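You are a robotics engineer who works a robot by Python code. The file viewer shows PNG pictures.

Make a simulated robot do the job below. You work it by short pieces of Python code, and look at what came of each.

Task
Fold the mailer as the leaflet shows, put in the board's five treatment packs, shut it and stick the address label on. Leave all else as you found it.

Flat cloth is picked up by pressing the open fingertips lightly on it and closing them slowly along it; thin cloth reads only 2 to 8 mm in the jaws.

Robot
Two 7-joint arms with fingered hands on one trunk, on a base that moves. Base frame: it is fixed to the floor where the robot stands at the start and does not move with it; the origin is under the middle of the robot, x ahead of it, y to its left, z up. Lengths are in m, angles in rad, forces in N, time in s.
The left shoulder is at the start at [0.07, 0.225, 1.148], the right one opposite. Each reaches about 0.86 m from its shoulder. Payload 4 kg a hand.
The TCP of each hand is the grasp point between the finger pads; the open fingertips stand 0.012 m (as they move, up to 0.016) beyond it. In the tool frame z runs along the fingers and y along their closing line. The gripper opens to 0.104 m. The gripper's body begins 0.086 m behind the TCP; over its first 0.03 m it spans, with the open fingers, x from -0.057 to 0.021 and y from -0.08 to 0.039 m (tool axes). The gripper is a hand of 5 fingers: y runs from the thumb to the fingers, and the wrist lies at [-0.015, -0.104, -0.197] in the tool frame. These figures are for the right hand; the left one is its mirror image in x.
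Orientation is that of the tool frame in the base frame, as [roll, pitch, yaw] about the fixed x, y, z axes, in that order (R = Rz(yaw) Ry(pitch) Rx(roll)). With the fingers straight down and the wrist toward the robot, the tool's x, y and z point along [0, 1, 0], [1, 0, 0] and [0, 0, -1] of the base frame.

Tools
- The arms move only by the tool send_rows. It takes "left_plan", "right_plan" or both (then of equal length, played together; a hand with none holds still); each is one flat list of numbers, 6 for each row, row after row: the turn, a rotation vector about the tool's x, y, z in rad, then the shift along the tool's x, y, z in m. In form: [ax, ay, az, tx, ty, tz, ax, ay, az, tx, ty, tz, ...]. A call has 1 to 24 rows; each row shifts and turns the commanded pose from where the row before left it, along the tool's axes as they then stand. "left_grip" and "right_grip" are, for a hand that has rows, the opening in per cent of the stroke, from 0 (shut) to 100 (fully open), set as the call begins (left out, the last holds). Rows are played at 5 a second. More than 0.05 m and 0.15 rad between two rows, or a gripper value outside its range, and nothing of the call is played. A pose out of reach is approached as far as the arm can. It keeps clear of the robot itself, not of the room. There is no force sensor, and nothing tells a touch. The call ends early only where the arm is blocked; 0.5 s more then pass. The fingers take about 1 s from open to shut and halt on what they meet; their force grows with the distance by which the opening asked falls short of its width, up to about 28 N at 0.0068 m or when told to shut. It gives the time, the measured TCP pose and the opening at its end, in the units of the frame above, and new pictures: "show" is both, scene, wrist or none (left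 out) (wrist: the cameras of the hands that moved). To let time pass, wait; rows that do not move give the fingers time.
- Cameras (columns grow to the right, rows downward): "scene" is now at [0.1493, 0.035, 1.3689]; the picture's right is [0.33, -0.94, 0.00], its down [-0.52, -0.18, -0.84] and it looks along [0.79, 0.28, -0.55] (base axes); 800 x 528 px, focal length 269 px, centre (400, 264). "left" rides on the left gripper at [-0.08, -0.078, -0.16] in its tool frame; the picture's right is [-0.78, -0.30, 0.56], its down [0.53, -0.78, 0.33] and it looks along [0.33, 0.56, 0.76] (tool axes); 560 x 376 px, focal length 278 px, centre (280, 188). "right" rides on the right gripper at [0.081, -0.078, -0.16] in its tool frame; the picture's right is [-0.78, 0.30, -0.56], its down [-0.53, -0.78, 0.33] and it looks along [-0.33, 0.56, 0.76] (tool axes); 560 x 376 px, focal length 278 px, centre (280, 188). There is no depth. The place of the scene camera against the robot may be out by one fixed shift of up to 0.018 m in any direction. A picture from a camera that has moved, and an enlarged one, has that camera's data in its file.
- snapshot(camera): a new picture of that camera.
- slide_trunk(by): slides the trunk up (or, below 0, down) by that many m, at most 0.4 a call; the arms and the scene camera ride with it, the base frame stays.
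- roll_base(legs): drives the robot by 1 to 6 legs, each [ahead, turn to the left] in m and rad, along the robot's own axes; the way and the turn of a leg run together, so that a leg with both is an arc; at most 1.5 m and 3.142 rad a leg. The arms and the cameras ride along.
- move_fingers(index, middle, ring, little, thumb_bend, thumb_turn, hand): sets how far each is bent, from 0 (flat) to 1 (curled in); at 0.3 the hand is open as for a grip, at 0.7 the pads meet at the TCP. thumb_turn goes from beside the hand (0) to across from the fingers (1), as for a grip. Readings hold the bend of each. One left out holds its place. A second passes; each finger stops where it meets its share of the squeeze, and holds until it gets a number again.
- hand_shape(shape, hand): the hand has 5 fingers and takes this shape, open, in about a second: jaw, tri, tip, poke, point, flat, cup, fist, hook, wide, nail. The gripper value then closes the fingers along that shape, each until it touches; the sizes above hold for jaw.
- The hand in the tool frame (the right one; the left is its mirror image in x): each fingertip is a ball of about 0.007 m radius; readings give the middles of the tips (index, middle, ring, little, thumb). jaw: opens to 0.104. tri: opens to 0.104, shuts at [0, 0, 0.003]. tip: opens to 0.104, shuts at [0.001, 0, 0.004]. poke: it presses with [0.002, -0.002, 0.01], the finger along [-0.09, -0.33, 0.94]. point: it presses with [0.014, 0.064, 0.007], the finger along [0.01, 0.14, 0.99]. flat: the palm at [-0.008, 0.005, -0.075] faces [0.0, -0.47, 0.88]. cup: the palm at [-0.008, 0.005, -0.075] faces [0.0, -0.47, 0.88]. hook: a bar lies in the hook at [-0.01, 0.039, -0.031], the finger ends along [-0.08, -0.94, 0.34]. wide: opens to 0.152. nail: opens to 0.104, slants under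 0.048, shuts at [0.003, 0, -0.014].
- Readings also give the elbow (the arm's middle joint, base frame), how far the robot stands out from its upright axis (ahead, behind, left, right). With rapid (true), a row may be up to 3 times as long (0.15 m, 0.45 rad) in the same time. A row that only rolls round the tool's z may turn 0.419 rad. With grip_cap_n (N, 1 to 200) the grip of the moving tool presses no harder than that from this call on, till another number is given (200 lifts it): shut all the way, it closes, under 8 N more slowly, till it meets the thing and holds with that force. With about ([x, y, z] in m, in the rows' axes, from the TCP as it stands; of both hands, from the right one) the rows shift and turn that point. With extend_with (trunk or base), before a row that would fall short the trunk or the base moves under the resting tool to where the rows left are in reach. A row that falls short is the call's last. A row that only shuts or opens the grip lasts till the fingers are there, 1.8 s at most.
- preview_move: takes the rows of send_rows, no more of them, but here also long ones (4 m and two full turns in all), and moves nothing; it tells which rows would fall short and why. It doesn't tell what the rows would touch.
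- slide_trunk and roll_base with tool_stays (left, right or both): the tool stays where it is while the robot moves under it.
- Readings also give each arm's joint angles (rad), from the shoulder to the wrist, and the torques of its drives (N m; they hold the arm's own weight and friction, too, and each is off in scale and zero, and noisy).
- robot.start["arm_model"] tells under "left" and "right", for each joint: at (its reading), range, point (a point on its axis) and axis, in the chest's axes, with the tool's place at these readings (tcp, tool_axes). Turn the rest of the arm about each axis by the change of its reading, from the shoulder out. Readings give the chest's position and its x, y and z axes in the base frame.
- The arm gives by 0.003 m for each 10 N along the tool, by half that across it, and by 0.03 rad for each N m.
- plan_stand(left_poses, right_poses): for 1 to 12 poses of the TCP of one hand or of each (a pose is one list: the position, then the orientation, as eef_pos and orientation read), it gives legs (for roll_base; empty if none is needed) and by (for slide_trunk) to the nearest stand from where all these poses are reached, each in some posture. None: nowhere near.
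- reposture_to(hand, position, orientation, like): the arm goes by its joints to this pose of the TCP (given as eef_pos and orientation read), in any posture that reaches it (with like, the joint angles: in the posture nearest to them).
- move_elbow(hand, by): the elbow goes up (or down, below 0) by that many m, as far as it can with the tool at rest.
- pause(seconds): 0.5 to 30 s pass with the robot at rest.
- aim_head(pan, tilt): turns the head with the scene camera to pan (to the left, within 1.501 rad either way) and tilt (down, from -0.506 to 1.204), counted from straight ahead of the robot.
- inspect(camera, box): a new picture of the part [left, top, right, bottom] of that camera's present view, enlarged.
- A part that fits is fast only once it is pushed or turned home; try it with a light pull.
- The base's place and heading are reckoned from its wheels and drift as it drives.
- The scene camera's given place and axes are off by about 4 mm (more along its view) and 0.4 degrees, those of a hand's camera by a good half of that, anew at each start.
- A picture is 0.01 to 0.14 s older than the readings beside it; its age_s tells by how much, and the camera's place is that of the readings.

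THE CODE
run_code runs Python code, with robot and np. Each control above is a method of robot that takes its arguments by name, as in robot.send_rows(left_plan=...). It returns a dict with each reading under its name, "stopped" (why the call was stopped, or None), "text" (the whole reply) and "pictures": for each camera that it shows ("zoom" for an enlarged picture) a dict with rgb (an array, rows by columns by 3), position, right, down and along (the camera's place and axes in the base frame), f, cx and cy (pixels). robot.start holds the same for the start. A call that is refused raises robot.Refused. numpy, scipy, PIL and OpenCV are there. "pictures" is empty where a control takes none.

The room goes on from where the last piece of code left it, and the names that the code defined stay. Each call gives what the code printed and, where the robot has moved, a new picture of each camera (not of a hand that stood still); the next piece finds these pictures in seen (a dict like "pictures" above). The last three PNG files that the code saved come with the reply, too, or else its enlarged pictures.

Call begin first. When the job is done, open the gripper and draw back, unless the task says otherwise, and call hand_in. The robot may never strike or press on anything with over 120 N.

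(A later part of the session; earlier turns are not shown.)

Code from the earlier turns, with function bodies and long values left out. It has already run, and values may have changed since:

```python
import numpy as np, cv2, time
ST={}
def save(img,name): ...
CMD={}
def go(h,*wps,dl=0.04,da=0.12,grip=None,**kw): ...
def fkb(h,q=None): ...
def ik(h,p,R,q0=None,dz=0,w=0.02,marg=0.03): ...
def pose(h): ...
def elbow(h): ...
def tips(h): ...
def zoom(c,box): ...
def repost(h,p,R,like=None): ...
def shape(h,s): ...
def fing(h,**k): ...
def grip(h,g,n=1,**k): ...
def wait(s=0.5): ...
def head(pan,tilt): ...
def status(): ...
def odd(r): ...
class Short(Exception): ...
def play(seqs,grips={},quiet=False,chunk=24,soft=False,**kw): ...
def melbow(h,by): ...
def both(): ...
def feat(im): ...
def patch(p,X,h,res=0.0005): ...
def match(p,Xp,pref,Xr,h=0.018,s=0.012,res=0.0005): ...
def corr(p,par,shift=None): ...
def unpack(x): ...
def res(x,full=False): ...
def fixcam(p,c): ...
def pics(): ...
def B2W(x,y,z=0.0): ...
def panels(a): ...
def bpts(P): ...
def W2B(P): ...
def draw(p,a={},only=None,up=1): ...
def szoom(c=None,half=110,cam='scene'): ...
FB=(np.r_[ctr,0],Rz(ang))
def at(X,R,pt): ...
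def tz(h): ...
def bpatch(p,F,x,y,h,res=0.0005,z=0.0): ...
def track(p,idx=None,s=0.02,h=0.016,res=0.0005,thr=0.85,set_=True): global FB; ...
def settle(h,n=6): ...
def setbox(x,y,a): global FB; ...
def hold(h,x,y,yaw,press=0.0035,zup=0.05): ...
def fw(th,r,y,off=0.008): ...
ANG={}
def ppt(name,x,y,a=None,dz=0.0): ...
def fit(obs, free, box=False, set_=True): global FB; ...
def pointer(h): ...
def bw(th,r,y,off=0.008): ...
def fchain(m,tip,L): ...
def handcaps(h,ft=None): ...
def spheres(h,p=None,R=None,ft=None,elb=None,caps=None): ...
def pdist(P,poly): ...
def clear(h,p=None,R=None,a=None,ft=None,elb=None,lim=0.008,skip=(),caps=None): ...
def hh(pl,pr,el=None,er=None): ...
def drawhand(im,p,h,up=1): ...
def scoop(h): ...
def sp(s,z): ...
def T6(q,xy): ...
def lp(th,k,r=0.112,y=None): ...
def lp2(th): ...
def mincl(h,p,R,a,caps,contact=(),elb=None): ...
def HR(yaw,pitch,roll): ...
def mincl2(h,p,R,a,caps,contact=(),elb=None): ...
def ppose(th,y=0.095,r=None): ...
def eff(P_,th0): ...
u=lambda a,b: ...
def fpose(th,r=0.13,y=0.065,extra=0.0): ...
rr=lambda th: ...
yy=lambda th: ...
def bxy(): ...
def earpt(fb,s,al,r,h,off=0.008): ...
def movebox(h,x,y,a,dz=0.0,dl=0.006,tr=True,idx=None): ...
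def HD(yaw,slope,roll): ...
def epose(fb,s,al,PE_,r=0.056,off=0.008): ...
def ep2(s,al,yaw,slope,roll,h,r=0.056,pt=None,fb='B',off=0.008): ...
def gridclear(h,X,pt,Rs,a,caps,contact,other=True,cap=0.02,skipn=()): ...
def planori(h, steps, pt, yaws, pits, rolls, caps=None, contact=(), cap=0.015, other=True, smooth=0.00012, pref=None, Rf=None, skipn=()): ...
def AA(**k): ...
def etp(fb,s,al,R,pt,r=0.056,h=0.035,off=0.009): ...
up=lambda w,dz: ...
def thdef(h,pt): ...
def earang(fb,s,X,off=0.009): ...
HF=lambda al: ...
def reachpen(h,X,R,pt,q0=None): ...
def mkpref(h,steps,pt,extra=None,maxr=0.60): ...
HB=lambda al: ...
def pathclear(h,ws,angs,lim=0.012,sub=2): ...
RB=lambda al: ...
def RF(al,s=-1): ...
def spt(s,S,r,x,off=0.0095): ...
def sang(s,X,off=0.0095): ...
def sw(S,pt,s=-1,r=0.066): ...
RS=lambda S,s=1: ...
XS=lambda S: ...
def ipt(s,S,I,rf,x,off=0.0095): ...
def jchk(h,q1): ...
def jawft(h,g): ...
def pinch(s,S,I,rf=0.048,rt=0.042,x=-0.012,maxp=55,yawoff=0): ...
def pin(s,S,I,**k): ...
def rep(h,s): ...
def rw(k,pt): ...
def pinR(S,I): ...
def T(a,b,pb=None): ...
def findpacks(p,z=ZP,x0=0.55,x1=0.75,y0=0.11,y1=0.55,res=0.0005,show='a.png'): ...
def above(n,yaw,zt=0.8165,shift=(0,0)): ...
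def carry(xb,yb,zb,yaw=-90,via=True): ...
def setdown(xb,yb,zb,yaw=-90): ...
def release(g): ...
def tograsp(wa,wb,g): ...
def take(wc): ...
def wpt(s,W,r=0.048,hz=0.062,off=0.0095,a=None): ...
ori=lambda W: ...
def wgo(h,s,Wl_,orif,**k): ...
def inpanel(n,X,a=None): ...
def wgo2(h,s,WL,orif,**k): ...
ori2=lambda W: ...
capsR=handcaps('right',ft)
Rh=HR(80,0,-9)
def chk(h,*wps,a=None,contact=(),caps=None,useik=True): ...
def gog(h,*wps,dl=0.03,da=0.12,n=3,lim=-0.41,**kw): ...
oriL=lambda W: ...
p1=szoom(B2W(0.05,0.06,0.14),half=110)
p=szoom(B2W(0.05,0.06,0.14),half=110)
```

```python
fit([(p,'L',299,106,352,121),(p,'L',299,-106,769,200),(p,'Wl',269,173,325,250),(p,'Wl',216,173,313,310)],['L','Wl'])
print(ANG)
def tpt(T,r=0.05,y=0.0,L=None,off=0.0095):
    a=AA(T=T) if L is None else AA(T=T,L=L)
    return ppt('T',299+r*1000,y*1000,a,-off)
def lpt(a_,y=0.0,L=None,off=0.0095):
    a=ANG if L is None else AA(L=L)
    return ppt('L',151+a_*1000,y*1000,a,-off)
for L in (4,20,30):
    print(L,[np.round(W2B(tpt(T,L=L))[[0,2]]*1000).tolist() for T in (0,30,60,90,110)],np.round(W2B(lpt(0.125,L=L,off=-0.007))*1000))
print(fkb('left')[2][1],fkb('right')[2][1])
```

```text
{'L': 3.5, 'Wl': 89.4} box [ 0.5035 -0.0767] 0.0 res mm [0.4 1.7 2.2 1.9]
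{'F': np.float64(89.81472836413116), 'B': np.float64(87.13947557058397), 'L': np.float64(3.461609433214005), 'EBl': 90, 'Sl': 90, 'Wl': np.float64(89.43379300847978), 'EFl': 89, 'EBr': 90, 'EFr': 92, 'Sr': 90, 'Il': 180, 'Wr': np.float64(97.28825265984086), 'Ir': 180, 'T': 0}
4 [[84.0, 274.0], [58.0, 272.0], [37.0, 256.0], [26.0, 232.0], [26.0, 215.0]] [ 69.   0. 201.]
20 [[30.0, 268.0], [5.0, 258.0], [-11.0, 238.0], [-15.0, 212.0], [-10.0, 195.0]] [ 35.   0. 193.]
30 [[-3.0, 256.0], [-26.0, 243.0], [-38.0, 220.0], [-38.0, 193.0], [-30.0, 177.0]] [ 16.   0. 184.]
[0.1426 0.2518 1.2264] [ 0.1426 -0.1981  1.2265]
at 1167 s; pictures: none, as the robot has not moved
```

```python
fR0=jawft('right',0);cR0=handcaps('right',fR0);fL0=jawft('left',0);cL0=handcaps('left',fL0)
XS_=lpt(0.118,-0.03,L=14,off=-0.007)
print(W2B(XS_))
for o in [(-70,0,90),(-60,0,90),(-70,0,75),(-60,10,80),(-50,15,80),(-45,25,70),(-30,35,60)]:
    pp,RR=at(XS_,HR(*o),fR0[0]);q,e1,e2,pts=ik('right',pp,RR)
    print(o,np.round(q,2),round(e1,3),'elb',np.round(pts[3],2),'wr',np.round(pts[5],2))
    for T in (0,60,80): print('    ',T,clear('right',pp,RR,a=AA(L=14,T=T),caps=cR0,lim=0.012))
print({k:ST[k] for k in ST if 'stand' in k or 'out' in k})
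```

```text
[ 0.0491 -0.03    0.1903]
(-70, 0, 90) [-0.49 -0.37 -0.24  2.16  1.59  0.31 -0.48] 0.0 elb [ 0.02 -0.07  0.95] wr [ 0.33 -0.07  0.97]
     0 {'idx2/L': 9, 'idx3/L': 0, 'mid2/L': 6, 'mid3/L': 3, 'rng3/L': 10, 'th2/L': 6, 'mid1/Wr': 3, 'rng1/Wr': 9}
     60 {'idx2/L': 9, 'idx3/L': 0, 'mid2/L': 6, 'mid3/L': 3, 'rng3/L': 10, 'th2/L': 6, 'mid1/Wr': 3, 'rng1/Wr': 9}
     80 {'idx2/L': 9, 'idx3/L': 0, 'mid2/L': 6, 'mid3/L': 3, 'rng3/L': 10, 'th2/L': 6, 'mid1/Wr': 3, 'rng1/Wr': 9}
(-60, 0, 90) [-0.44 -0.1  -0.26  2.21  2.06  0.35 -0.72] 0.0 elb [ 0.02 -0.16  0.92] wr [ 0.32 -0.11  0.97]
     0 {'idx2/L': 7, 'idx3/L': 0, 'mid2/L': 3, 'mid3/L': 3, 'rng2/L': 11, 'rng3/L': 9, 'th2/L': 8, 'idx1/Wr': 3, 'mid1/Wr': -6, 'rng1/Wr': -4, 'lit1/Wr': 5, 'palm/Wr': 0}
     60 {'idx2/L': 7, 'idx3/L': 0, 'mid2/L': 3, 'mid3/L': 3, 'rng2/L': 11, 'rng3/L': 9, 'th2/L': 8, 'idx1/Wr': 3, 'mid1/Wr': -6, 'rng1/Wr': -4, 'lit1/Wr': 5, 'palm/Wr': 0}
     80 {'idx2/L': 7, 'idx3/L': 0, 'mid2/L': 3, 'mid3/L': 3, 'rng2/L': 11, 'rng3/L': 9, 'th2/L': 8, 'idx1/Wr': 3, 'mid1/Wr': -6, 'rng1/Wr': -4, 'lit1/Wr': 5, 'palm/Wr': 0}
(-70, 0, 75) [-0.44 -0.35 -0.32  2.29  2.13  0.62 -1.22] 0.0 elb [ 0.03 -0.08  0.94] wr [ 0.33 -0.07  1.03]
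     0 {'idx2/L': 8, 'idx3/L': 0, 'mid2/L': 9, 'mid3/L': 7, 'th2/L': 7, 'mid1/Wr': 10, 'rng1/Wr': 7}
     60 {'idx2/L': 8, 'idx3/L': 0, 'mid2/L': 9, 'mid3/L': 7, 'th2/L': 7, 'mid1/Wr': 10, 'rng1/Wr': 7}
     80 {'idx2/L': 8, 'idx3/L': 0, 'mid2/L': 9, 'mid3/L': 7, 'th2/L': 7, 'idx1/T': -3, 'idx2/T': 12, 'palm/T': -7, 'then/T': 0, 'mid1/Wr': 10, 'rng1/Wr': 7}
(-60, 10, 80) [-0.42 -0.05 -0.3   2.26  2.12  0.48 -1.01] 0.0 elb [ 0.03 -0.18  0.92] wr [ 0.32 -0.11  0.99]
     0 {'idx2/L': 6, 'idx3/L': 0, 'mid2/L': 3, 'mid3/L': 4, 'rng2/L': 12, 'rng3/L': 11, 'th2/L': 9, 'mid1/Wr': -1, 'rng1/Wr': -9, 'lit1/Wr': -1, 'palm/Wr': -1}
     60 {'idx2/L': 6, 'idx3/L': 0, 'mid2/L': 3, 'mid3/L': 4, 'rng2/L': 12, 'rng3/L': 11, 'th2/L': 9, 'mid1/Wr': -1, 'rng1/Wr': -9, 'lit1/Wr': -1, 'palm/Wr': -1}
     80 {'idx2/L': 6, 'idx3/L': 0, 'mid2/L': 3, 'mid3/L': 4, 'rng2/L': 12, 'rng3/L': 11, 'th2/L': 9, 'idx1/T': 0, 'idx2/T': 12, 'palm/T': -4, 'then/T': 11, 'mid1/Wr': -1, 'rng1/Wr': -9, 'lit1/Wr': -1, 'palm/Wr': -1}
(-50, 15, 80) [-0.45 -0.37  0.03  2.25  0.75 -0.33  0.21] 0.0 elb [ 0.03 -0.08  0.94] wr [ 0.33 -0.15  0.98]
     0 {'idx2/L': 4, 'idx3/L': 0, 'mid1/L': 5, 'mid2/L': -2, 'mid3/L': -1, 'rng2/L': 5, 'rng3/L': 6, 'th2/L': 11, 'mid1/Wr': -7, 'rng1/Wr': -9, 'lit1/Wr': -7, 'lit2/Wr': 8, 'palm/Wr': -8}
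     60 {'idx2/L': 4, 'idx3/L': 0, 'mid1/L': 5, 'mid2/L': -2, 'mid3/L': -1, 'rng2/L': 5, 'rng3/L': 6, 'th2/L': 11, 'mid1/Wr': -7, 'rng1/Wr': -9, 'lit1/Wr': -7, 'lit2/Wr': 8, 'palm/Wr': -8}
     80 {'idx2/L': 4, 'idx3/L': 0, 'mid1/L': 5, 'mid2/L': -2, 'mid3/L': -1, 'rng2/L': 5, 'rng3/L': 6, 'th2/L': 11, 'idx1/T': -2, 'idx2/T': 11, 'palm/T': -4, 'mid1/Wr': -7, 'rng1/Wr': -9, 'lit1/Wr': -7, 'lit2/Wr': 8, 'palm/Wr': -8}
(-45, 25, 70) [-0.43 -0.37  0.05  2.29  0.7  -0.41  0.04] 0.0 elb [ 0.03 -0.08  0.94] wr [ 0.33 -0.16  0.99]
     0 {'idx1/L': 11, 'idx2/L': 3, 'idx3/L': 0, 'mid1/L': 2, 'mid2/L': -3, 'mid3/L': -2, 'rng1/L': 9, 'rng2/L': 3, 'rng3/L': 4, 'th2/L': 11, 'idx1/T': 12, 'mid1/Wr': 5, 'rng1/Wr': -7, 'rng2/Wr': 12, 'lit1/Wr': -8, 'lit2/Wr': 1, 'palm/Wr': -3}
     60 {'idx1/L': 11, 'idx2/L': 3, 'idx3/L': 0, 'mid1/L': 2, 'mid2/L': -3, 'mid3/L': -2, 'rng1/L': 9, 'rng2/L': 3, 'rng3/L': 4, 'th2/L': 11, 'idx1/T': -1, 'idx2/T': 8, 'mid1/T': 12, 'palm/T': 2, 'mid1/Wr': 5, 'rng1/Wr': -7, 'rng2/Wr': 12, 'lit1/Wr': -8, 'lit2/Wr': 1, 'palm/Wr': -3}
     80 {'idx1/L': 11, 'idx2/L': 3, 'idx3/L': 0, 'mid1/L': 2, 'mid2/L': -3, 'mid3/L': -2, 'rng1/L': 9, 'rng2/L': 3, 'rng3/L': 4, 'th2/L': 11, 'idx1/T': -8, 'idx2/T': 3, 'mid1/T': -2, 'palm/T': -15, 'then/T': 6, 'mid1/Wr': 5, 'rng1/Wr': -7, 'rng2/Wr': 12, 'lit1/Wr': -8, 'lit2/Wr': 1, 'palm/Wr': -3}
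(-30, 35, 60) [-0.33 -0.37  0.2   2.29  0.95 -0.69 -0.34] 0.0 elb [ 0.06 -0.08  0.93] wr [ 0.34 -0.2   1.  ]
     0 {'idx1/L': 5, 'idx2/L': 1, 'idx3/L': 0, 'mid1/L': -7, 'mid2/L': -8, 'mid3/L': -7, 'rng1/L': -3, 'rng2/L': -5, 'rng3/L': -4, 'lit2/L': 11, 'lit3/L': 5, 'th2/L': 11, 'idx1/T': 6, 'idx2/T': 6, 'mid1/T': 2, 'mid2/T': 6, 'mid1/Wr': 11, 'rng1/Wr': -5, 'lit1/Wr': -9, 'lit2/Wr': -4, 'lit3/Wr': 10, 'palm/Wr': 4}
     60 {'idx1/L': 5, 'idx2/L': 1, 'idx3/L': 0, 'mid1/L': -7, 'mid2/L': -8, 'mid3/L': -7, 'rng1/L': -3, 'rng2/L': -5, 'rng3/L': -4, 'lit2/L': 11, 'lit3/L': 5, 'th2/L': 11, 'idx1/T': -9, 'idx2/T': 1, 'mid1/T': -6, 'mid2/T': 6, 'rng1/T': 10, 'palm/T': -11, 'mid1/Wr': 11, 'rng1/Wr': -5, 'lit1/Wr': -9, 'lit2/Wr': -4, 'lit3/Wr': 10, 'palm/Wr': 4}
     80 {'idx1/L': 5, 'idx2/L': 1, 'idx3/L': 0, 'mid1/L': -7, 'mid2/L': -8, 'mid3/L': -7, 'rng1/L': -3, 'rng2/L': -5, 'rng3/L': -4, 'lit2/L': 11, 'lit3/L': 5, 'th2/L': 11, 'idx1/T': -8, 'idx2/T': -3, 'mid1/T': -8, 'mid2/T': 6, 'rng1/T': 2, 'palm/T': -13, 'then/T': -2, 'mid1/Wr': 11, 'rng1/Wr': -5, 'lit1/Wr': -9, 'lit2/Wr': -4, 'lit3/Wr': 10, 'palm/Wr': 4}
{'stands out': [0.519, 0.27, 0.378, 0.422], "left joints allow a turn about the tool's z of": [3.84, -1.047], 'left hand out of reach, approached as far as the arm can': 'row 15 (row 15: the arm is stretched; short by 0.008 m and 0.0 rad)', "right joints allow a turn about the tool's z of": [1.222, -3.665], 'right hand out of reach, approached as far as the arm can': 'row 2 (row 2: joint 4 at its end (1 is at the shoulder); short by 0.011 m and 0.035 rad)'}
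at 1167 s; pictures: none, as the robot has not moved
```

```python
def iks(h,p,R,q0=None,sh=(0.12,0,0.06)):
    q,e1,e2,pts=ik(h,np.array(p)+sh,R,q0);return q,e1,e2,pts-np.array(sh)
XS_=lpt(0.118,-0.015,L=14,off=-0.007)
for o in [(-70,0,90),(-65,0,85),(-70,-10,85)]:
    pp,RR=at(XS_,HR(*o),fR0[0])
    for q0 in ([0.1,0.2,0.2,2.0,0.5,-0.5,0],[0.1,0.2,0.2,2.0,-1.2,-0.5,1.5],[0.1,0.2,0.2,2.0,1.5,0.5,-0.5]):
        q,e1,e2,pts=iks('right',pp,RR,q0)
        print(o,np.round(q,2),round(e1,3),'elb',np.round(pts[3],2),'wr',np.round(pts[5],2))
    print('    ',clear('right',pp,RR,a=AA(L=14,T=70),caps=cR0,lim=0.015))
# left pusher
q=None
for T,rl in ((-10,15),(20,10),(45,0),(70,-15),(105,-40)):
    for sg in (1,):
        RR=HR(-90,0,rl*sg);pp,RR=at(tpt(T,r=0.052,y=0.05,L=14 if T<80 else 10),RR,fL0[0]);q,e1,e2,pts=iks('left',pp,RR,q)
        print(T,rl,np.round(RR[:,2],2),np.round(q,2),round(e1,3),'elb',np.round(pts[3],2),'wr',np.round(pts[5],2),clear('left',pp,RR,a=AA(L=14 if T<80 else 10,T=T),caps=cL0,lim=0.012))
```

```text
(-70, 0, 90) [-0.02 -0.37 -0.21  1.98 -1.09 -0.54  2.18] 0.0 elb [ 0.04 -0.07  0.86] wr [ 0.33 -0.06  0.97]
(-70, 0, 90) [-0.02 -0.37 -0.21  1.98 -1.1  -0.54  2.19] 0.0 elb [ 0.04 -0.07  0.86] wr [ 0.33 -0.06  0.97]
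(-70, 0, 90) [ 0.03 -0.19 -0.33  1.97  2.04  0.72 -0.8 ] 0.0 elb [ 0.05 -0.13  0.84] wr [ 0.33 -0.06  0.97]
     {'idx2/L': 9, 'idx3/L': 0, 'mid2/L': 6, 'mid3/L': 3, 'rng2/L': 14, 'rng3/L': 10, 'th2/L': 6}
(-65, 0, 85) [-0.01 -0.37 -0.17  2.05 -0.74 -0.59  1.8 ] 0.0 elb [ 0.04 -0.08  0.86] wr [ 0.32 -0.08  0.99]
(-65, 0, 85) [-0.   -0.34 -0.19  2.05 -0.76 -0.61  1.85] 0.0 elb [ 0.04 -0.08  0.86] wr [ 0.32 -0.08  0.99]
(-65, 0, 85) [ 0.09 -0.04 -0.39  2.05  2.3   0.86 -0.95] 0.0 elb [ 0.07 -0.18  0.84] wr [ 0.32 -0.08  0.99]
     {'idx2/L': 8, 'idx3/L': 0, 'mid2/L': 5, 'mid3/L': 5, 'rng2/L': 15, 'rng3/L': 12, 'th2/L': 8, 'mid1/Wr': 13}
(-70, -10, 85) [ 0.03 -0.37 -0.23  2.05 -0.86 -0.79  2.03] 0.0 elb [ 0.05 -0.07  0.86] wr [ 0.32 -0.06  1.01]
(-70, -10, 85) [ 0.03 -0.37 -0.24  2.05 -0.86 -0.79  2.04] 0.0 elb [ 0.05 -0.07  0.86] wr [ 0.32 -0.06  1.01]
(-70, -10, 85) [ 0.09 -0.19 -0.35  2.04  2.28  0.94 -0.94] 0.0 elb [ 0.07 -0.13  0.85] wr [ 0.32 -0.06  1.01]
     {'idx2/L': 9, 'idx3/L': 0, 'mid2/L': 8, 'mid3/L': 6, 'rng3/L': 14, 'th2/L': 6}
-10 15 [ 0.26  0.   -0.97] [ 1.24 -0.06 -0.48  1.23  0.97 -1.71 -0.82] 0.0 elb [0.34 0.22 1.08] wr [0.53 0.08 1.28] {'idx1/T': 8, 'idx2/T': -4, 'idx3/T': -2, 'th1/T': 1, 'th2/T': 4}
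20 10 [ 0.17  0.   -0.98] [ 1.21 -0.06 -0.47  1.28  1.   -1.79 -0.74] 0.0 elb [0.34 0.22 1.07] wr [0.52 0.08 1.28] {'idx2/T': 6, 'idx3/T': 3, 'th1/T': 9, 'th2/T': 7}
45 0 [ 0.  0. -1.] [ 1.2  -0.08 -0.44  1.21  1.06 -1.86 -0.68] 0.0 elb [0.34 0.22 1.07] wr [0.54 0.08 1.26] {'idx3/T': 2, 'mid3/T': 12, 'th2/T': 6}
70 -15 [-0.26 -0.   -0.97] [ 1.23 -0.12 -0.4   0.99  1.14 -1.93 -0.64] 0.0 elb [0.34 0.2  1.07] wr [0.58 0.08 1.23] {'idx3/T': 2, 'mid2/T': 9, 'mid3/T': 1, 'rng3/T': 3, 'th1/T': 10, 'th2/T': 2}
105 -40 [-0.64 -0.   -0.77] [ 1.5  -0.23 -0.38  0.13  1.24 -1.9  -0.86] 0.008 elb [0.34 0.17 1.16] wr [0.64 0.09 1.16] {'mid1/L': 7, 'mid2/L': 11, 'rng1/L': -8, 'rng2/L': -3, 'lit1/L': 8, 'lit2/L': -4, 'lit3/L': -7, 'idx2/T': 9, 'idx3/T': 2, 'mid1/T': 0, 'mid2/T': -7, 'mid3/T': -6, 'rng1/T': -8, 'rng2/T': -5, 'rng3/T': 6, 'lit1/T': 9, 'lit2/T': 7, 'lit3/T': 11, 'th1/T': -1, 'th2/T': -3}
at 1167 s; pictures: none, as the robot has not moved
```

```python
go('right',(B2W(-0.012,0.002,0.03),Rh),dl=0.01,quiet=True)
w=[(B2W(-0.02,0.002,0.105),Rh),(B2W(-0.04,-0.01,0.125),Rh)]
c=chk('right',*w)
if c>0.008:
    gog('right',*w,dl=0.025)
    shape('right','fist');settle('right');print(ST['right_fingertips'],ST['right_bend'])
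    cF=handcaps('right');print([(n,np.round(b,3)) for n,a,b,r in cF if n.endswith('1')])
p=szoom(B2W(0.0,0,0.12),half=110); save(drawhand(draw(p,ANG),p,'right'),'a.png')
```

```text
chk right min clear 21.3 mm cuff/Wr step 0 / 10 ik 0.000 elb y -0.34 z 0.93 q [ 0.24  0.45 -0.32  2.29  0.96 -1.66 -0.62]
right at [ 0.4614 -0.0875  0.9292] err mm [-2.1 -0.8 -0. ] elb [ 0.24 -0.34  0.94] [0.241, 0.457, -0.321, 2.295, 0.962, -1.663, -0.611]
[[0.0065, -0.0061, -0.0583], [-0.0101, -0.0079, -0.0573], [-0.0244, -0.0097, -0.0631], [-0.0373, -0.0099, -0.0675], [0.02, 0.018, -0.0186]] [1.0, 1.0, 1.0, 1.0, 0.86, 0.85]
[('idx1', array([ 0.007,  0.014, -0.035])), ('mid1', array([-0.01 ,  0.015, -0.033])), ('rng1', array([-0.025,  0.009, -0.038])), ('lit1', array([-0.039,  0.01 , -0.049])), ('th1', array([ 0.032, -0.002, -0.019]))]
at 1176 s; pictures: scene, right, a.png
```

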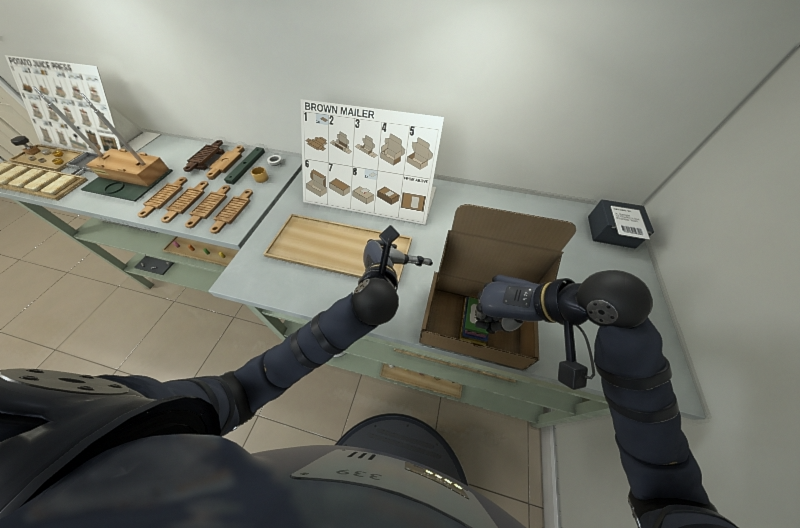

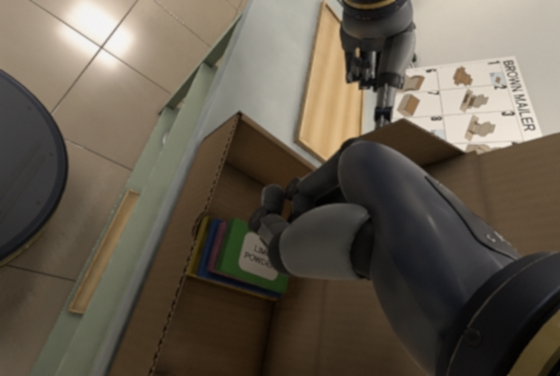

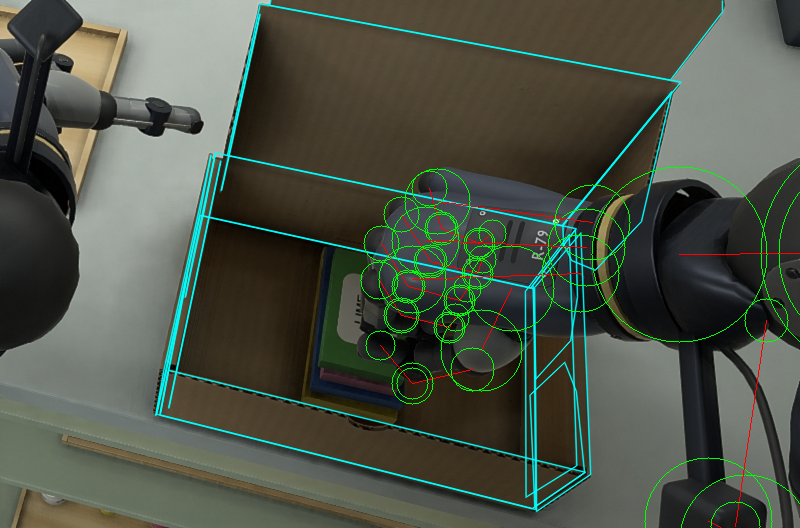

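```python
fF=np.array(ST['right_fingertips']);fJ=jawft('right',100)
for nm,caps_,pt_,os in (('fist',cF,fF[4],[(20,55,0),(20,70,0),(30,65,10),(10,60,10)]),('jaw',capsR,fJ[1],[(10,65,0),(20,70,0),(25,75,10),(15,60,15)])):
  for o in os:
    XS_=lpt(0.118,-0.01,L=14,off=-0.007)
    pp,RR=at(XS_,HR(*o),pt_);q,e1,e2,pts=ik('right',pp,RR,[0.0,0.3,0.2,2.1,0.5,-0.8,0])
    print(nm,o,np.round(q,2),round(e1,3),'elb',np.round(pts[3],2),'wr',np.round(pts[5],2))
    print('    ',clear('right',pp,RR,a=AA(L=14,T=65),caps=caps_,lim=0.012,elb=pts[3]))
```

```text
fist (20, 55, 0) [-0.28  0.24 -0.16  2.24  0.39 -0.32 -0.19] 0.0 elb [ 0.07 -0.27  0.91] wr [ 0.36 -0.19  1.  ]
     {'idx1/L': 7, 'idx2/L': 8, 'mid1/L': -1, 'mid2/L': 0, 'rng1/L': 1, 'rng2/L': 2, 'lit1/L': 3, 'lit2/L': 4, 'th2/L': -1, 'idx1/T': -8, 'mid1/T': -8, 'rng1/T': -8, 'lit1/T': -9, 'palm/T': -16, 'lit3/Wr': 10}
fist (20, 70, 0) [-0.28  0.31 -0.25  2.07  0.32  0.15 -0.1 ] 0.0 elb [ 0.08 -0.3   0.92] wr [ 0.37 -0.19  0.94]
     {'idx1/L': 9, 'idx2/L': 10, 'mid1/L': 0, 'mid2/L': 1, 'rng1/L': 3, 'rng2/L': 4, 'lit1/L': 7, 'lit2/L': 8, 'th1/L': 11, 'th2/L': -1, 'idx1/T': -1, 'mid1/T': -7, 'rng1/T': -4, 'lit1/T': 2, 'palm/T': 0, 'lit1/Wr': 11, 'lit3/Wr': 10, 'palm/Wr': 5}
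fist (30, 65, 10) [-0.05  0.74 -0.46  2.    0.42  0.23  0.27] 0.0 elb [ 0.15 -0.42  0.97] wr [ 0.41 -0.25  0.96]
     {'idx1/L': 2, 'idx2/L': 3, 'mid1/L': -9, 'mid2/L': -7, 'mid3/L': 8, 'rng1/L': -9, 'rng2/L': -8, 'rng3/L': 6, 'lit1/L': -8, 'lit2/L': -8, 'lit3/L': 0, 'palm/L': -6, 'th2/L': -1, 'idx1/T': -8, 'mid1/T': -9, 'rng1/T': -8, 'lit1/T': -5, 'palm/T': -7, 'lit1/Wr': 3, 'lit3/Wr': 6, 'palm/Wr': -10, 'then/Wr': -1}
fist (10, 60, 10) [-0.31  0.22 -0.18  2.19  0.4  -0.14 -0.15] 0.0 elb [ 0.07 -0.27  0.91] wr [ 0.36 -0.19  0.97]
     {'idx1/L': 8, 'idx2/L': 9, 'mid1/L': 1, 'mid2/L': 2, 'rng1/L': 4, 'rng2/L': 5, 'lit1/L': 7, 'lit2/L': 8, 'th2/L': -1, 'idx1/T': -9, 'mid1/T': -8, 'rng1/T': -9, 'lit1/T': -3, 'palm/T': -6, 'lit1/Wr': 12, 'lit3/Wr': 10, 'palm/Wr': 12}
jaw (10, 65, 0) [-0.5   0.02 -0.24  2.15  0.2   0.13 -0.31] 0.0 elb [ 0.   -0.2   0.93] wr [ 0.31 -0.13  0.93]
     {'idx3/L': 4, 'mid2/L': 7, 'mid3/L': 0, 'rng2/L': 10, 'rng3/L': 0, 'mid1/T': 7, 'mid2/T': 8, 'mid3/T': 12}
jaw (20, 70, 0) [-0.41  0.29 -0.29  2.06  0.26  0.28 -0.13] 0.0 elb [ 0.04 -0.29  0.92] wr [ 0.32 -0.17  0.91]
     {'idx3/L': 7, 'mid2/L': 8, 'mid3/L': 0, 'rng2/L': 8, 'rng3/L': -3, 'lit3/L': 9, 'mid1/T': 10, 'mid2/T': 11}
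jaw (25, 75, 10) [-0.26  0.55 -0.4   1.93  0.24  0.51  0.19] 0.0 elb [ 0.09 -0.37  0.94] wr [ 0.36 -0.22  0.89]
     {'cuff/F': 9, 'idx3/L': 10, 'mid2/L': 7, 'mid3/L': 0, 'rng2/L': 3, 'rng3/L': -7, 'lit3/L': 0, 'cuff/EFr': 10, 'lit1/Wr': 1, 'palm/Wr': -2, 'cuff/Sr': 9, 'cuff/Ir': 10}
jaw (15, 60, 15) [-0.39  0.46 -0.28  2.19  0.44  0.05 -0.02] 0.0 elb [ 0.05 -0.34  0.94] wr [ 0.33 -0.21  0.95]
     {'idx3/L': 8, 'mid2/L': 4, 'mid3/L': 0, 'rng2/L': 2, 'rng3/L': -5, 'lit3/L': 2, 'mid1/T': 3, 'mid2/T': 4, 'mid3/T': 10, 'rng1/T': 10, 'rng2/T': 11, 'palm/Wr': 12}
at 1176 s; pictures: none, as the robot has not moved
```

```python
Rs_=HR(10,58,0)
XS_=lpt(0.118,-0.012,L=14,off=-0.007);pS,_=at(XS_,Rs_,fJ[1]);print(W2B(pS))
w=[(B2W(-0.03,-0.015,0.135),HR(45,25,0)),(pS+[-0.015,0,0.005],Rs_)]
c=chk('right',*w);print(clear('right',*w[-1],caps=capsR,lim=0.03))
if c>0.008:
    gog('right',*w,da=0.1)
    shape('right','jaw');grip('right',100,n=2,quiet=True);settle('right')
    print(ST['right_fingertips'])
p=szoom(B2W(0.0,0,0.12),half=110); save(drawhand(draw(p,ANG),p,'right'),'a.png')
```

```text
[ 0.0131 -0.0072  0.1424]
chk right min clear 39.8 mm lit1/Wr step 8 / 17 ik 0.000 elb y -0.34 z 0.91 q [-0.59 -0.07 -0.21  2.3   0.6  -0.09 -0.76]
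{'th1/F': 29}
right at [ 0.4993 -0.0836  0.9515] err mm [-2.3  0.3 -0.1] elb [-0.02 -0.18  0.94] [-0.588, -0.028, -0.223, 2.297, 0.255, -0.07, -0.405]
[[0.0061, 0.0589, 0.0032], [-0.0111, 0.0583, 0.0027], [-0.0278, 0.0593, 0.0002], [-0.0431, 0.0537, -0.0179], [0.0017, -0.0599, 0.002]]
at 1186 s; pictures: scene, right, a.png
```

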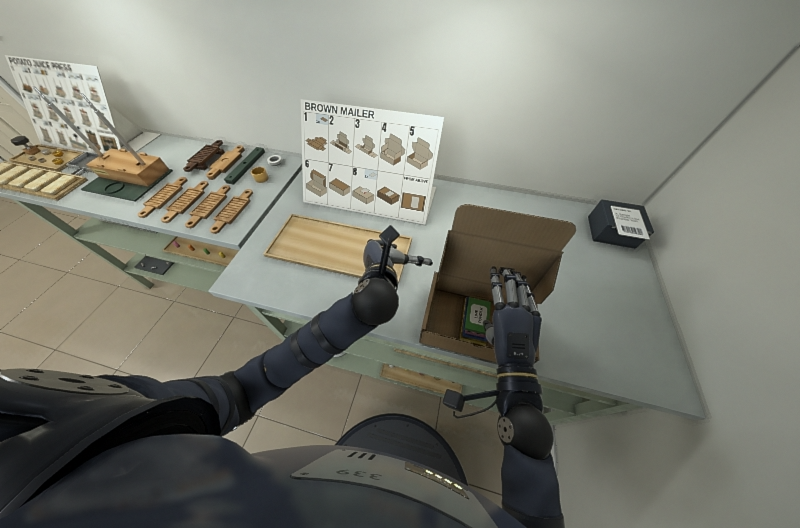

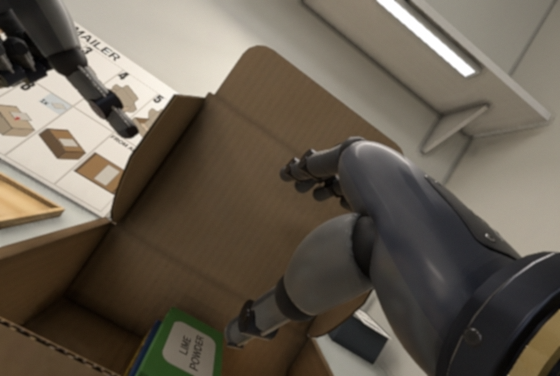

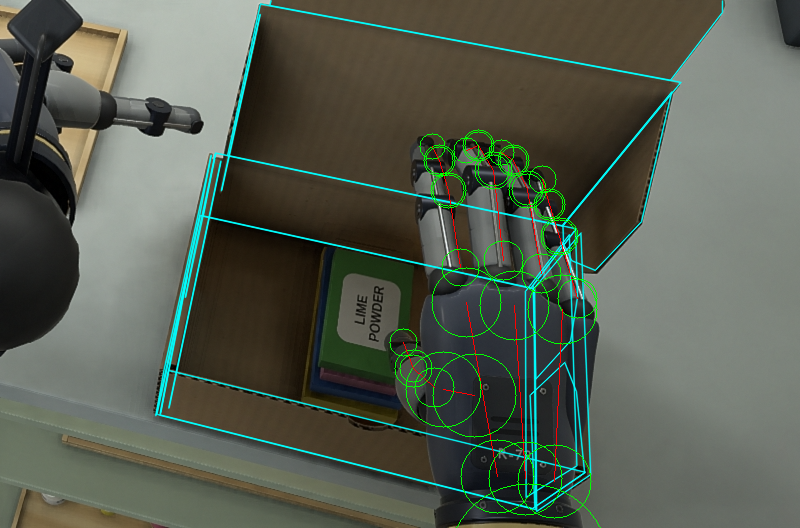

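```python
go('right',(pS+[0.002,0,0],Rs_),dl=0.01)
ptL=np.array(ST['left_fingertips'][4]);print(ptL)
TL=[(-14,3.5),(0,14),(25,14),(50,14),(75,13),(105,10)]
steps=[(tpt(T,r=0.054,y=0.05,L=L),AA(T=max(T,0),L=L)) for T,L in TL]
def thdir(q): return HR(*q)@np.array([0,-0.55,0.83])
def nrm(i):
    T,L=TL[i];return (tpt(T,L=L,off=0.0)-tpt(T,L=L,off=0.01))*100
ex=lambda i,q: 0.01*(1-thdir(q)@nrm(i))
wsL=planori('left',steps,ptL,range(-90,61,15),range(-30,61,15),range(-75,31,15),contact=('T',),pref=mkpref('left',steps,ptL,ex),cap=0.02)
print([np.round(R_@np.array([0,-0.55,0.83]),2) for _,R_ in wsL],[np.round(nrm(i),2) for i in range(len(TL))])
```

```text
right at [ 0.5166 -0.0834  0.9465] err mm [-2.   0.5 -0.1] rot [-0.003 -0.001  0.002] w 0.1011 elb [-0.   -0.18  0.93]
[ 0.002  -0.0778 -0.0085]
[  0. -30.   0.] 20.0  [ 1.22 -0.24 -0.57  0.92  0.43 -1.95  0.65] [0.45 0.16 1.13]
[  0. -30.   0.] 20.0  [ 1.26 -0.04 -0.94  1.22  0.89 -1.95  0.98] [0.46 0.22 1.13]
[  0. -15.   0.] 20.0  [ 1.22  0.04 -1.    1.54  0.75 -1.94  1.11] [0.46 0.24 1.12]
[0. 0. 0.] 20.0  [ 1.19  0.09 -1.09  1.79  0.56 -1.93  1.23] [0.45 0.26 1.11]
[ 0. 15.  0.] 20.0  [ 1.17  0.14 -1.24  1.97  0.32 -1.91  1.34] [0.45 0.28 1.1 ]
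[ 0. 15.  0.] 20.0  [ 1.14  0.15 -1.28  1.94  0.28 -1.86  1.35] [0.45 0.28 1.09]
[array([-0.89,  0.  , -0.44]), array([-0.89,  0.  , -0.44]), array([-0.75,  0.  , -0.66]), array([-0.55,  0.  , -0.83]), array([-0.32,  0.  , -0.94]), array([-0.32,  0.  , -0.94])] [array([-0.97,  0.  ,  0.23]), array([-0.98,  0.  , -0.19]), array([-0.81,  0.  , -0.59]), array([-0.48,  0.  , -0.88]), array([-0.08,  0.  , -1.  ]), array([ 0.38,  0.  , -0.93])]
at 1187 s; pictures: scene, right
```

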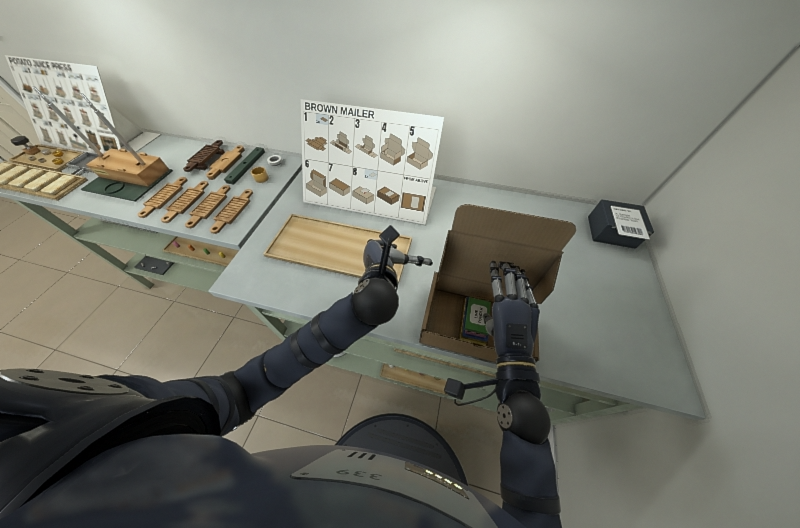

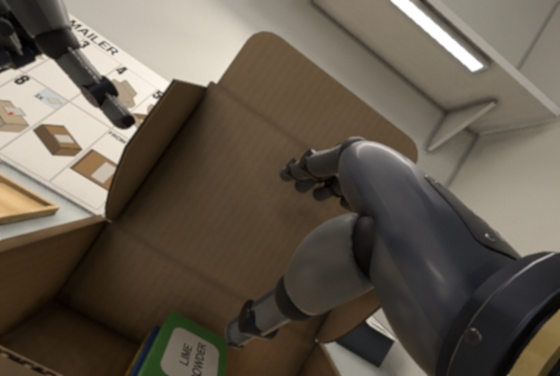

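```python
oriT=lambda T: HR(*[np.interp(T,[-14,0,25,50,75,105],v) for v in ([-18,-18,-12,-5,5,15],[-12,-12,-2,12,25,38],[-38,-38,-35,-32,-28,-24])])
ws=[at(X,oriT(T),ptL) for (X,a),(T,L) in zip(steps,TL)]
q=None
for w_,(X,a),i in zip(ws,steps,range(9)):
    q,e1,e2,pts=ik('left',*w_,q);td=w_[1]@np.array([0,-0.55,0.83])
    print(TL[i],np.round(q,2),round(e1,3),np.round(pts[3],2),np.round(td,2),'ang',round(np.degrees(np.arccos(td@nrm(i)))),clear('left',*w_,a=a,lim=0.015,elb=pts[3]),hh(w_,pose('right'),pts[3],elbow('right')))
X0=steps[0][0]
w1=at(B2W(0.05,0.19,0.19),HR(20,-10,-50),ptL);w2=at(B2W(0.11,0.15,0.28),oriT(-14),ptL)
c=chk('left',w1,w2,ws[0])
```

```text
(-14, 3.5) [ 0.95 -0.05 -0.44  1.35  0.78 -1.57  0.67] 0.0 [0.42 0.22 1.05] [-0.8  -0.28 -0.53] ang 49 {'th2/T': 14} (93, 'th2', 'mid2')
(0, 14) [ 0.85 -0.03 -0.46  1.59  0.76 -1.66  0.78] 0.0 [0.4  0.23 1.02] [-0.8  -0.28 -0.53] ang 28 {'th1/T': 11, 'th2/T': 2} (75, 'th2', 'idx2')
(25, 14) [ 0.75  0.01 -0.51  1.84  0.6  -1.62  0.86] 0.0 [0.38 0.24 1.  ] [-0.66 -0.35 -0.66] ang 23 {'th1/T': 14, 'th2/T': 1} (65, 'th2', 'idx1')
(50, 14) [ 0.64  0.06 -0.62  2.09  0.31 -1.53  0.93] 0.0 [0.35 0.26 0.97] [-0.43 -0.4  -0.8 ] ang 25 {'th2/T': 1} (52, 'th2', 'idx1')
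(75, 13) [ 0.54  0.09 -0.79  2.22 -0.13 -1.51  1.03] 0.0 [0.33 0.27 0.95] [-0.15 -0.4  -0.9 ] ang 25 {'th2/T': 1} (41, 'th2', 'idx1')
(105, 10) [ 0.49  0.1  -1.    2.19 -0.61 -1.51  1.15] 0.0 [0.31 0.26 0.94] [ 0.12 -0.32 -0.94] ang 24 {'th2/T': 2} (32, 'th2', 'idx1')
chk left min clear 14.1 mm th2/T step 29 / 30 ik 0.000 elb y 0.30 z 0.92 q [ 1.13  0.18 -0.84  1.35  1.14 -1.31  0.85]
at 1187 s; pictures: none, as the robot has not moved
```

```python
def tgo(TL_,r=0.054,y=0.05,off=0.0095,pt=None):
    pt=np.array(ST['left_fingertips'][4]) if pt is None else pt
    go('left',*[at(tpt(T,r=r,y=y,L=L,off=off),oriT(T),pt) for T,L in TL_],dl=0.008,da=0.06)
    print('thumb',np.round(W2B(tips('left')[4])*1000),'want',np.round(W2B(tpt(TL_[-1][0],r=r,y=y,L=TL_[-1][1],off=off))*1000),ST['left_fingertips'][4])
    print('right tips',np.round(W2B(tips('right')[:3])*1000).tolist())
go('left',w1,w2,ws[0],dl=0.03)
tgo([(0,4),(0,13),(12,14),(25,14)])
p=szoom(B2W(0.03,0,0.17),half=130); save(draw(p,AA(L=14,T=25)),'a.png')
```

```text
left at [ 0.6684 -0.0576  1.0555] err mm [-3.2 -1.3 -1.4] rot [ 0.001  0.003 -0.   ] w 0.0731 elb [0.45 0.31 1.11]
left at [ 0.602  -0.0505  1.0634] err mm [-2.  -1.3 -2.6] rot [ 0.004  0.003 -0.004] w 0.0712 elb [0.42 0.35 1.08]
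thumb [ 29.  50. 262.] want [ 26.  50. 270.] [0.0075, -0.0726, -0.0048]
right tips [[45.0, 5.0, 189.0], [50.0, -11.0, 190.0], [50.0, -29.0, 193.0]]
at 1193 s; pictures: scene, left, a.png
```

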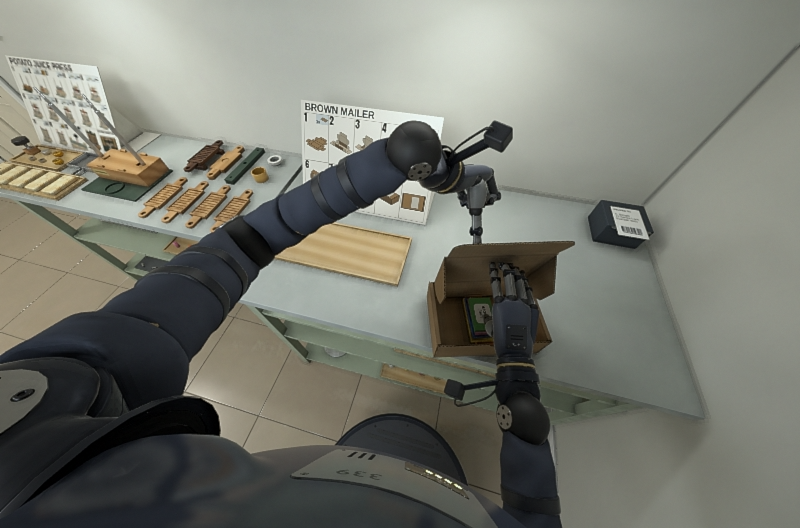

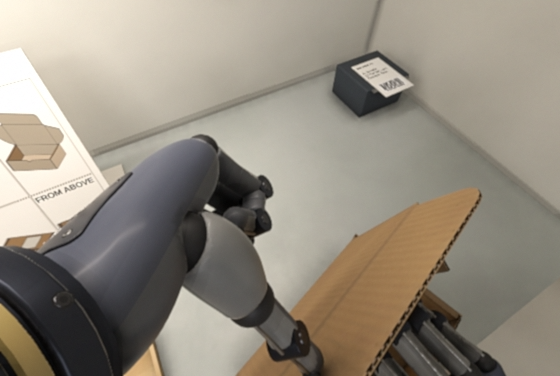

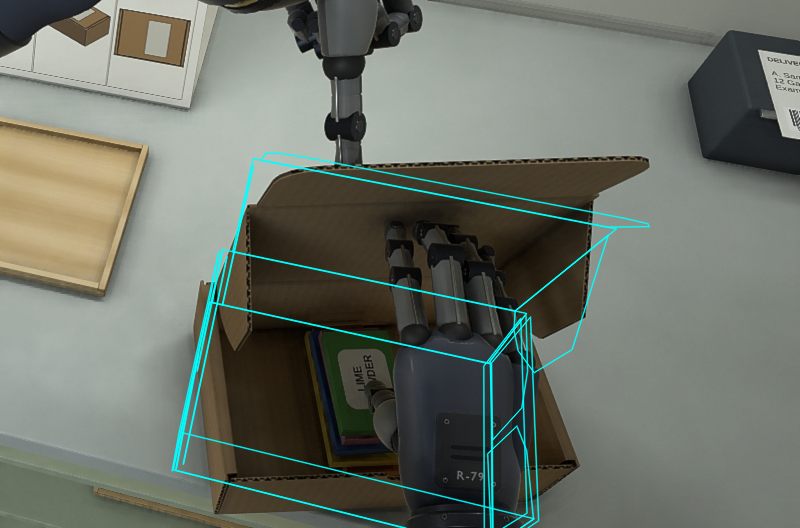

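```python
im=cv2.resize(p['rgb'],None,fx=1.5,fy=1.5,interpolation=cv2.INTER_CUBIC);save(im,'a.png')
setbox(0.5035,-0.0867,18)
fit([(p,'F',-151,114,222,480),(p,'F',-151,-114,577,465),(p,'base',-75,116,218,513),(p,'L',299,106,248,205),(p,'L',299,-106,598,197),(p,'B',151,114,207,283)],['L'],box=True)
save(draw(p,AA(T=10)),'b.png')
```

```text
{'L': 17.6} box [ 0.5091 -0.0866] 16.67 res mm [5.4 2.8 2.6 0.9 1.5 3. ]
at 1193 s; pictures: a.png, b.png
```

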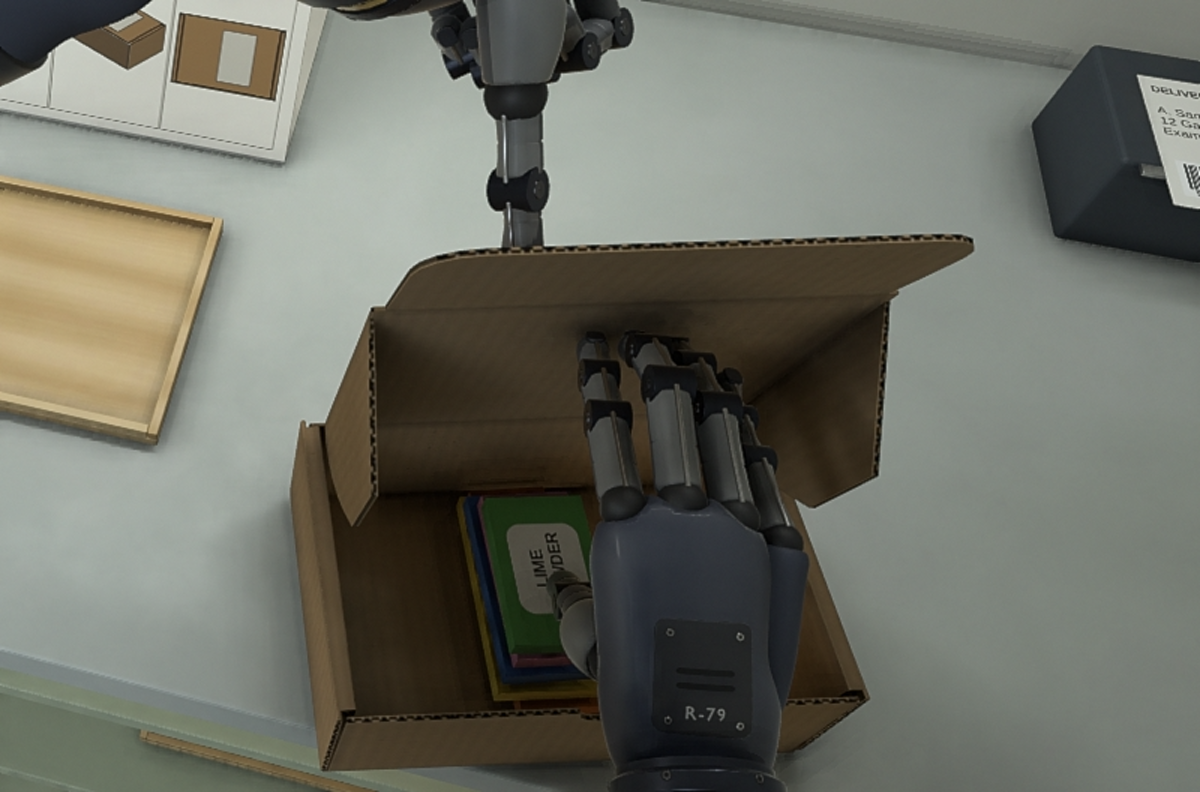

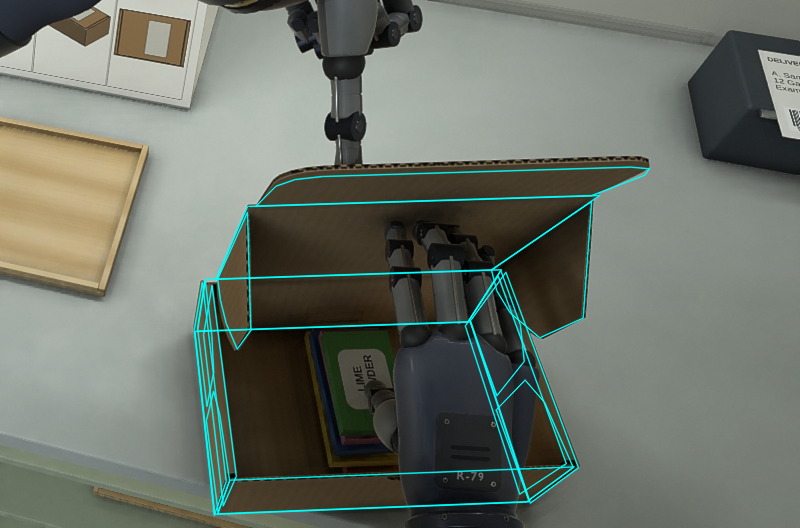

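```python
ANG['T']=7
print('thumb in T',inpanel('T',tips('left')[4]),'right tips in L',[np.round(inpanel('L',t)).tolist() for t in tips('right')[:3]])
Rl=CMD['left'][1];pl=CMD['left'][0]
ptL=np.array([0.003,-0.077,-0.008])
FBt=FB
Xa=tpt(-12,r=0.052,y=0.035,L=8);Xb=tpt(-12,r=0.052,y=-0.06,L=8)
setbox(0.505,-0.08,0);Rn=oriT(0);FB=FBt
w=[(pl+0.02*FB[1][:,0],Rl),at(Xa,Rn,ptL),at(Xb,Rn,ptL)]
print([np.round(a[0],3) for a in w])
c=chk('left',*w[1:],a=AA(L=6,T=0))
if c>-0.004:
    go('left',*w,dl=0.012)
p=szoom(B2W(0.03,0,0.17),half=130); save(draw(p,AA(L=6,T=0)),'a.png')
```

```text
thumb in T [339.008   50.7053 -14.8939] right tips in L [[270.0, 3.0, 7.0], [271.0, -14.0, 7.0], [275.0, -31.0, 11.0]]
[array([ 0.623, -0.043,  1.066]), array([ 0.645, -0.06 ,  1.058]), array([ 0.673, -0.151,  1.058])]
chk left min clear -8.5 mm th1/T step 0 / 12 ik 0.000 elb y 0.22 z 1.08 q [ 1.22 -0.03 -0.95  1.14  1.09 -1.21  0.91]
at 1193 s; pictures: a.png
```

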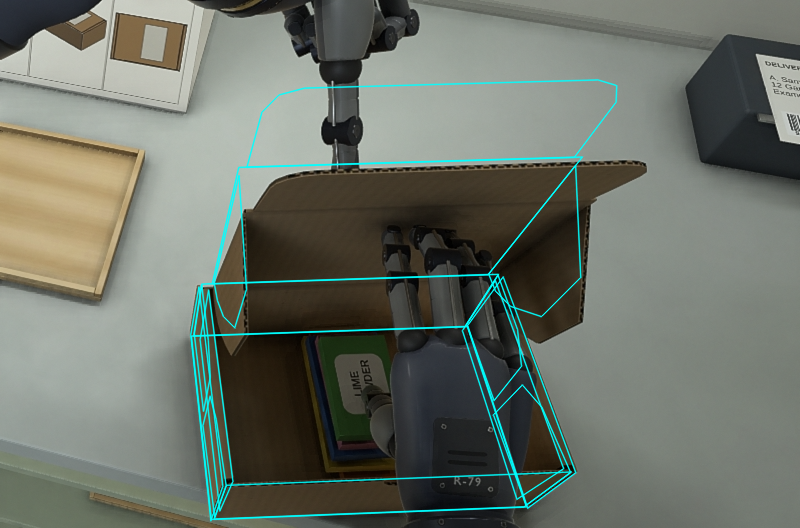

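```python
Xa=tpt(-12,r=0.052,y=0.04,L=5);Xb=tpt(-12,r=0.052,y=-0.06,L=5)
w=[(pl+0.03*FB[1][:,0]+[0,0,0.004],Rl),at(Xa,Rn,ptL),at(Xb,Rn,ptL)]
go('left',*w[:2],dl=0.012,quiet=True)
c=chk('left',w[2],a=AA(L=5,T=0))
if c>0.004: go('left',w[2],dl=0.02)
p=szoom(B2W(0.03,0,0.17),half=130); save(draw(p,AA(L=6,T=0)),'a.png')
```

```text
chk left min clear 11.1 mm th2/T step 0 / 9 ik 0.000 elb y 0.22 z 1.11 q [ 1.25 -0.03 -0.98  1.08  1.14 -1.18  0.88]
left at [ 0.6783 -0.1488  1.0561] err mm [-4.2 -1.1 -1.1] rot [ 0.002 -0.001 -0.003] w 0.0732 elb [0.46 0.22 1.13]
at 1197 s; pictures: scene, left, a.png
```

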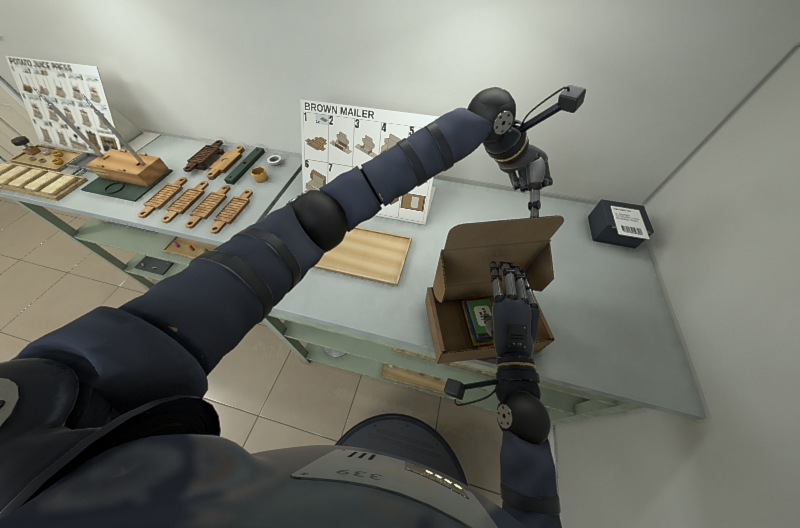

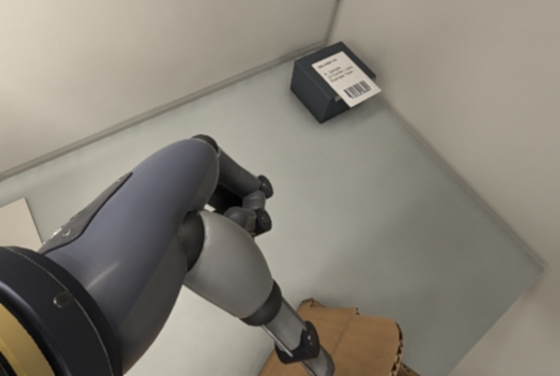

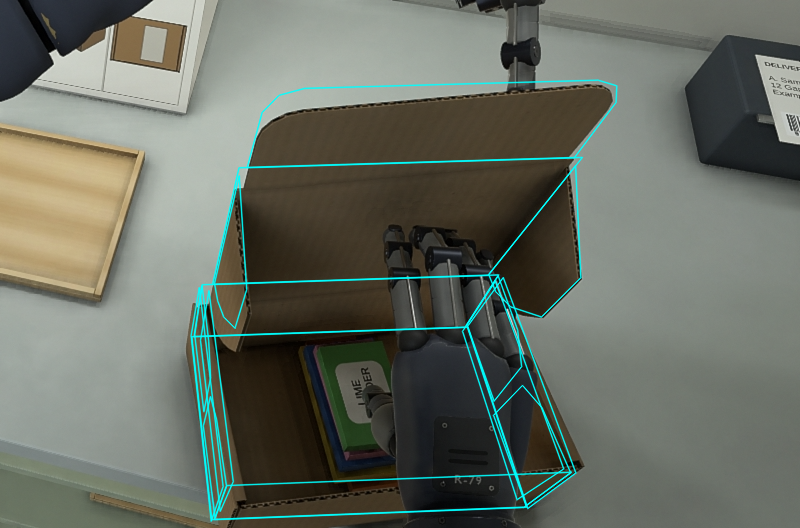

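```python
def bigz(c=None,half=130):
    p=szoom(B2W(0.0,0,0.12) if c is None else c,half=half);save(cv2.resize(p['rgb'],None,fx=1.5,fy=1.5,interpolation=cv2.INTER_CUBIC),'a.png');return p
p=bigz()
```

```text
at 1197 s; pictures: a.png
```

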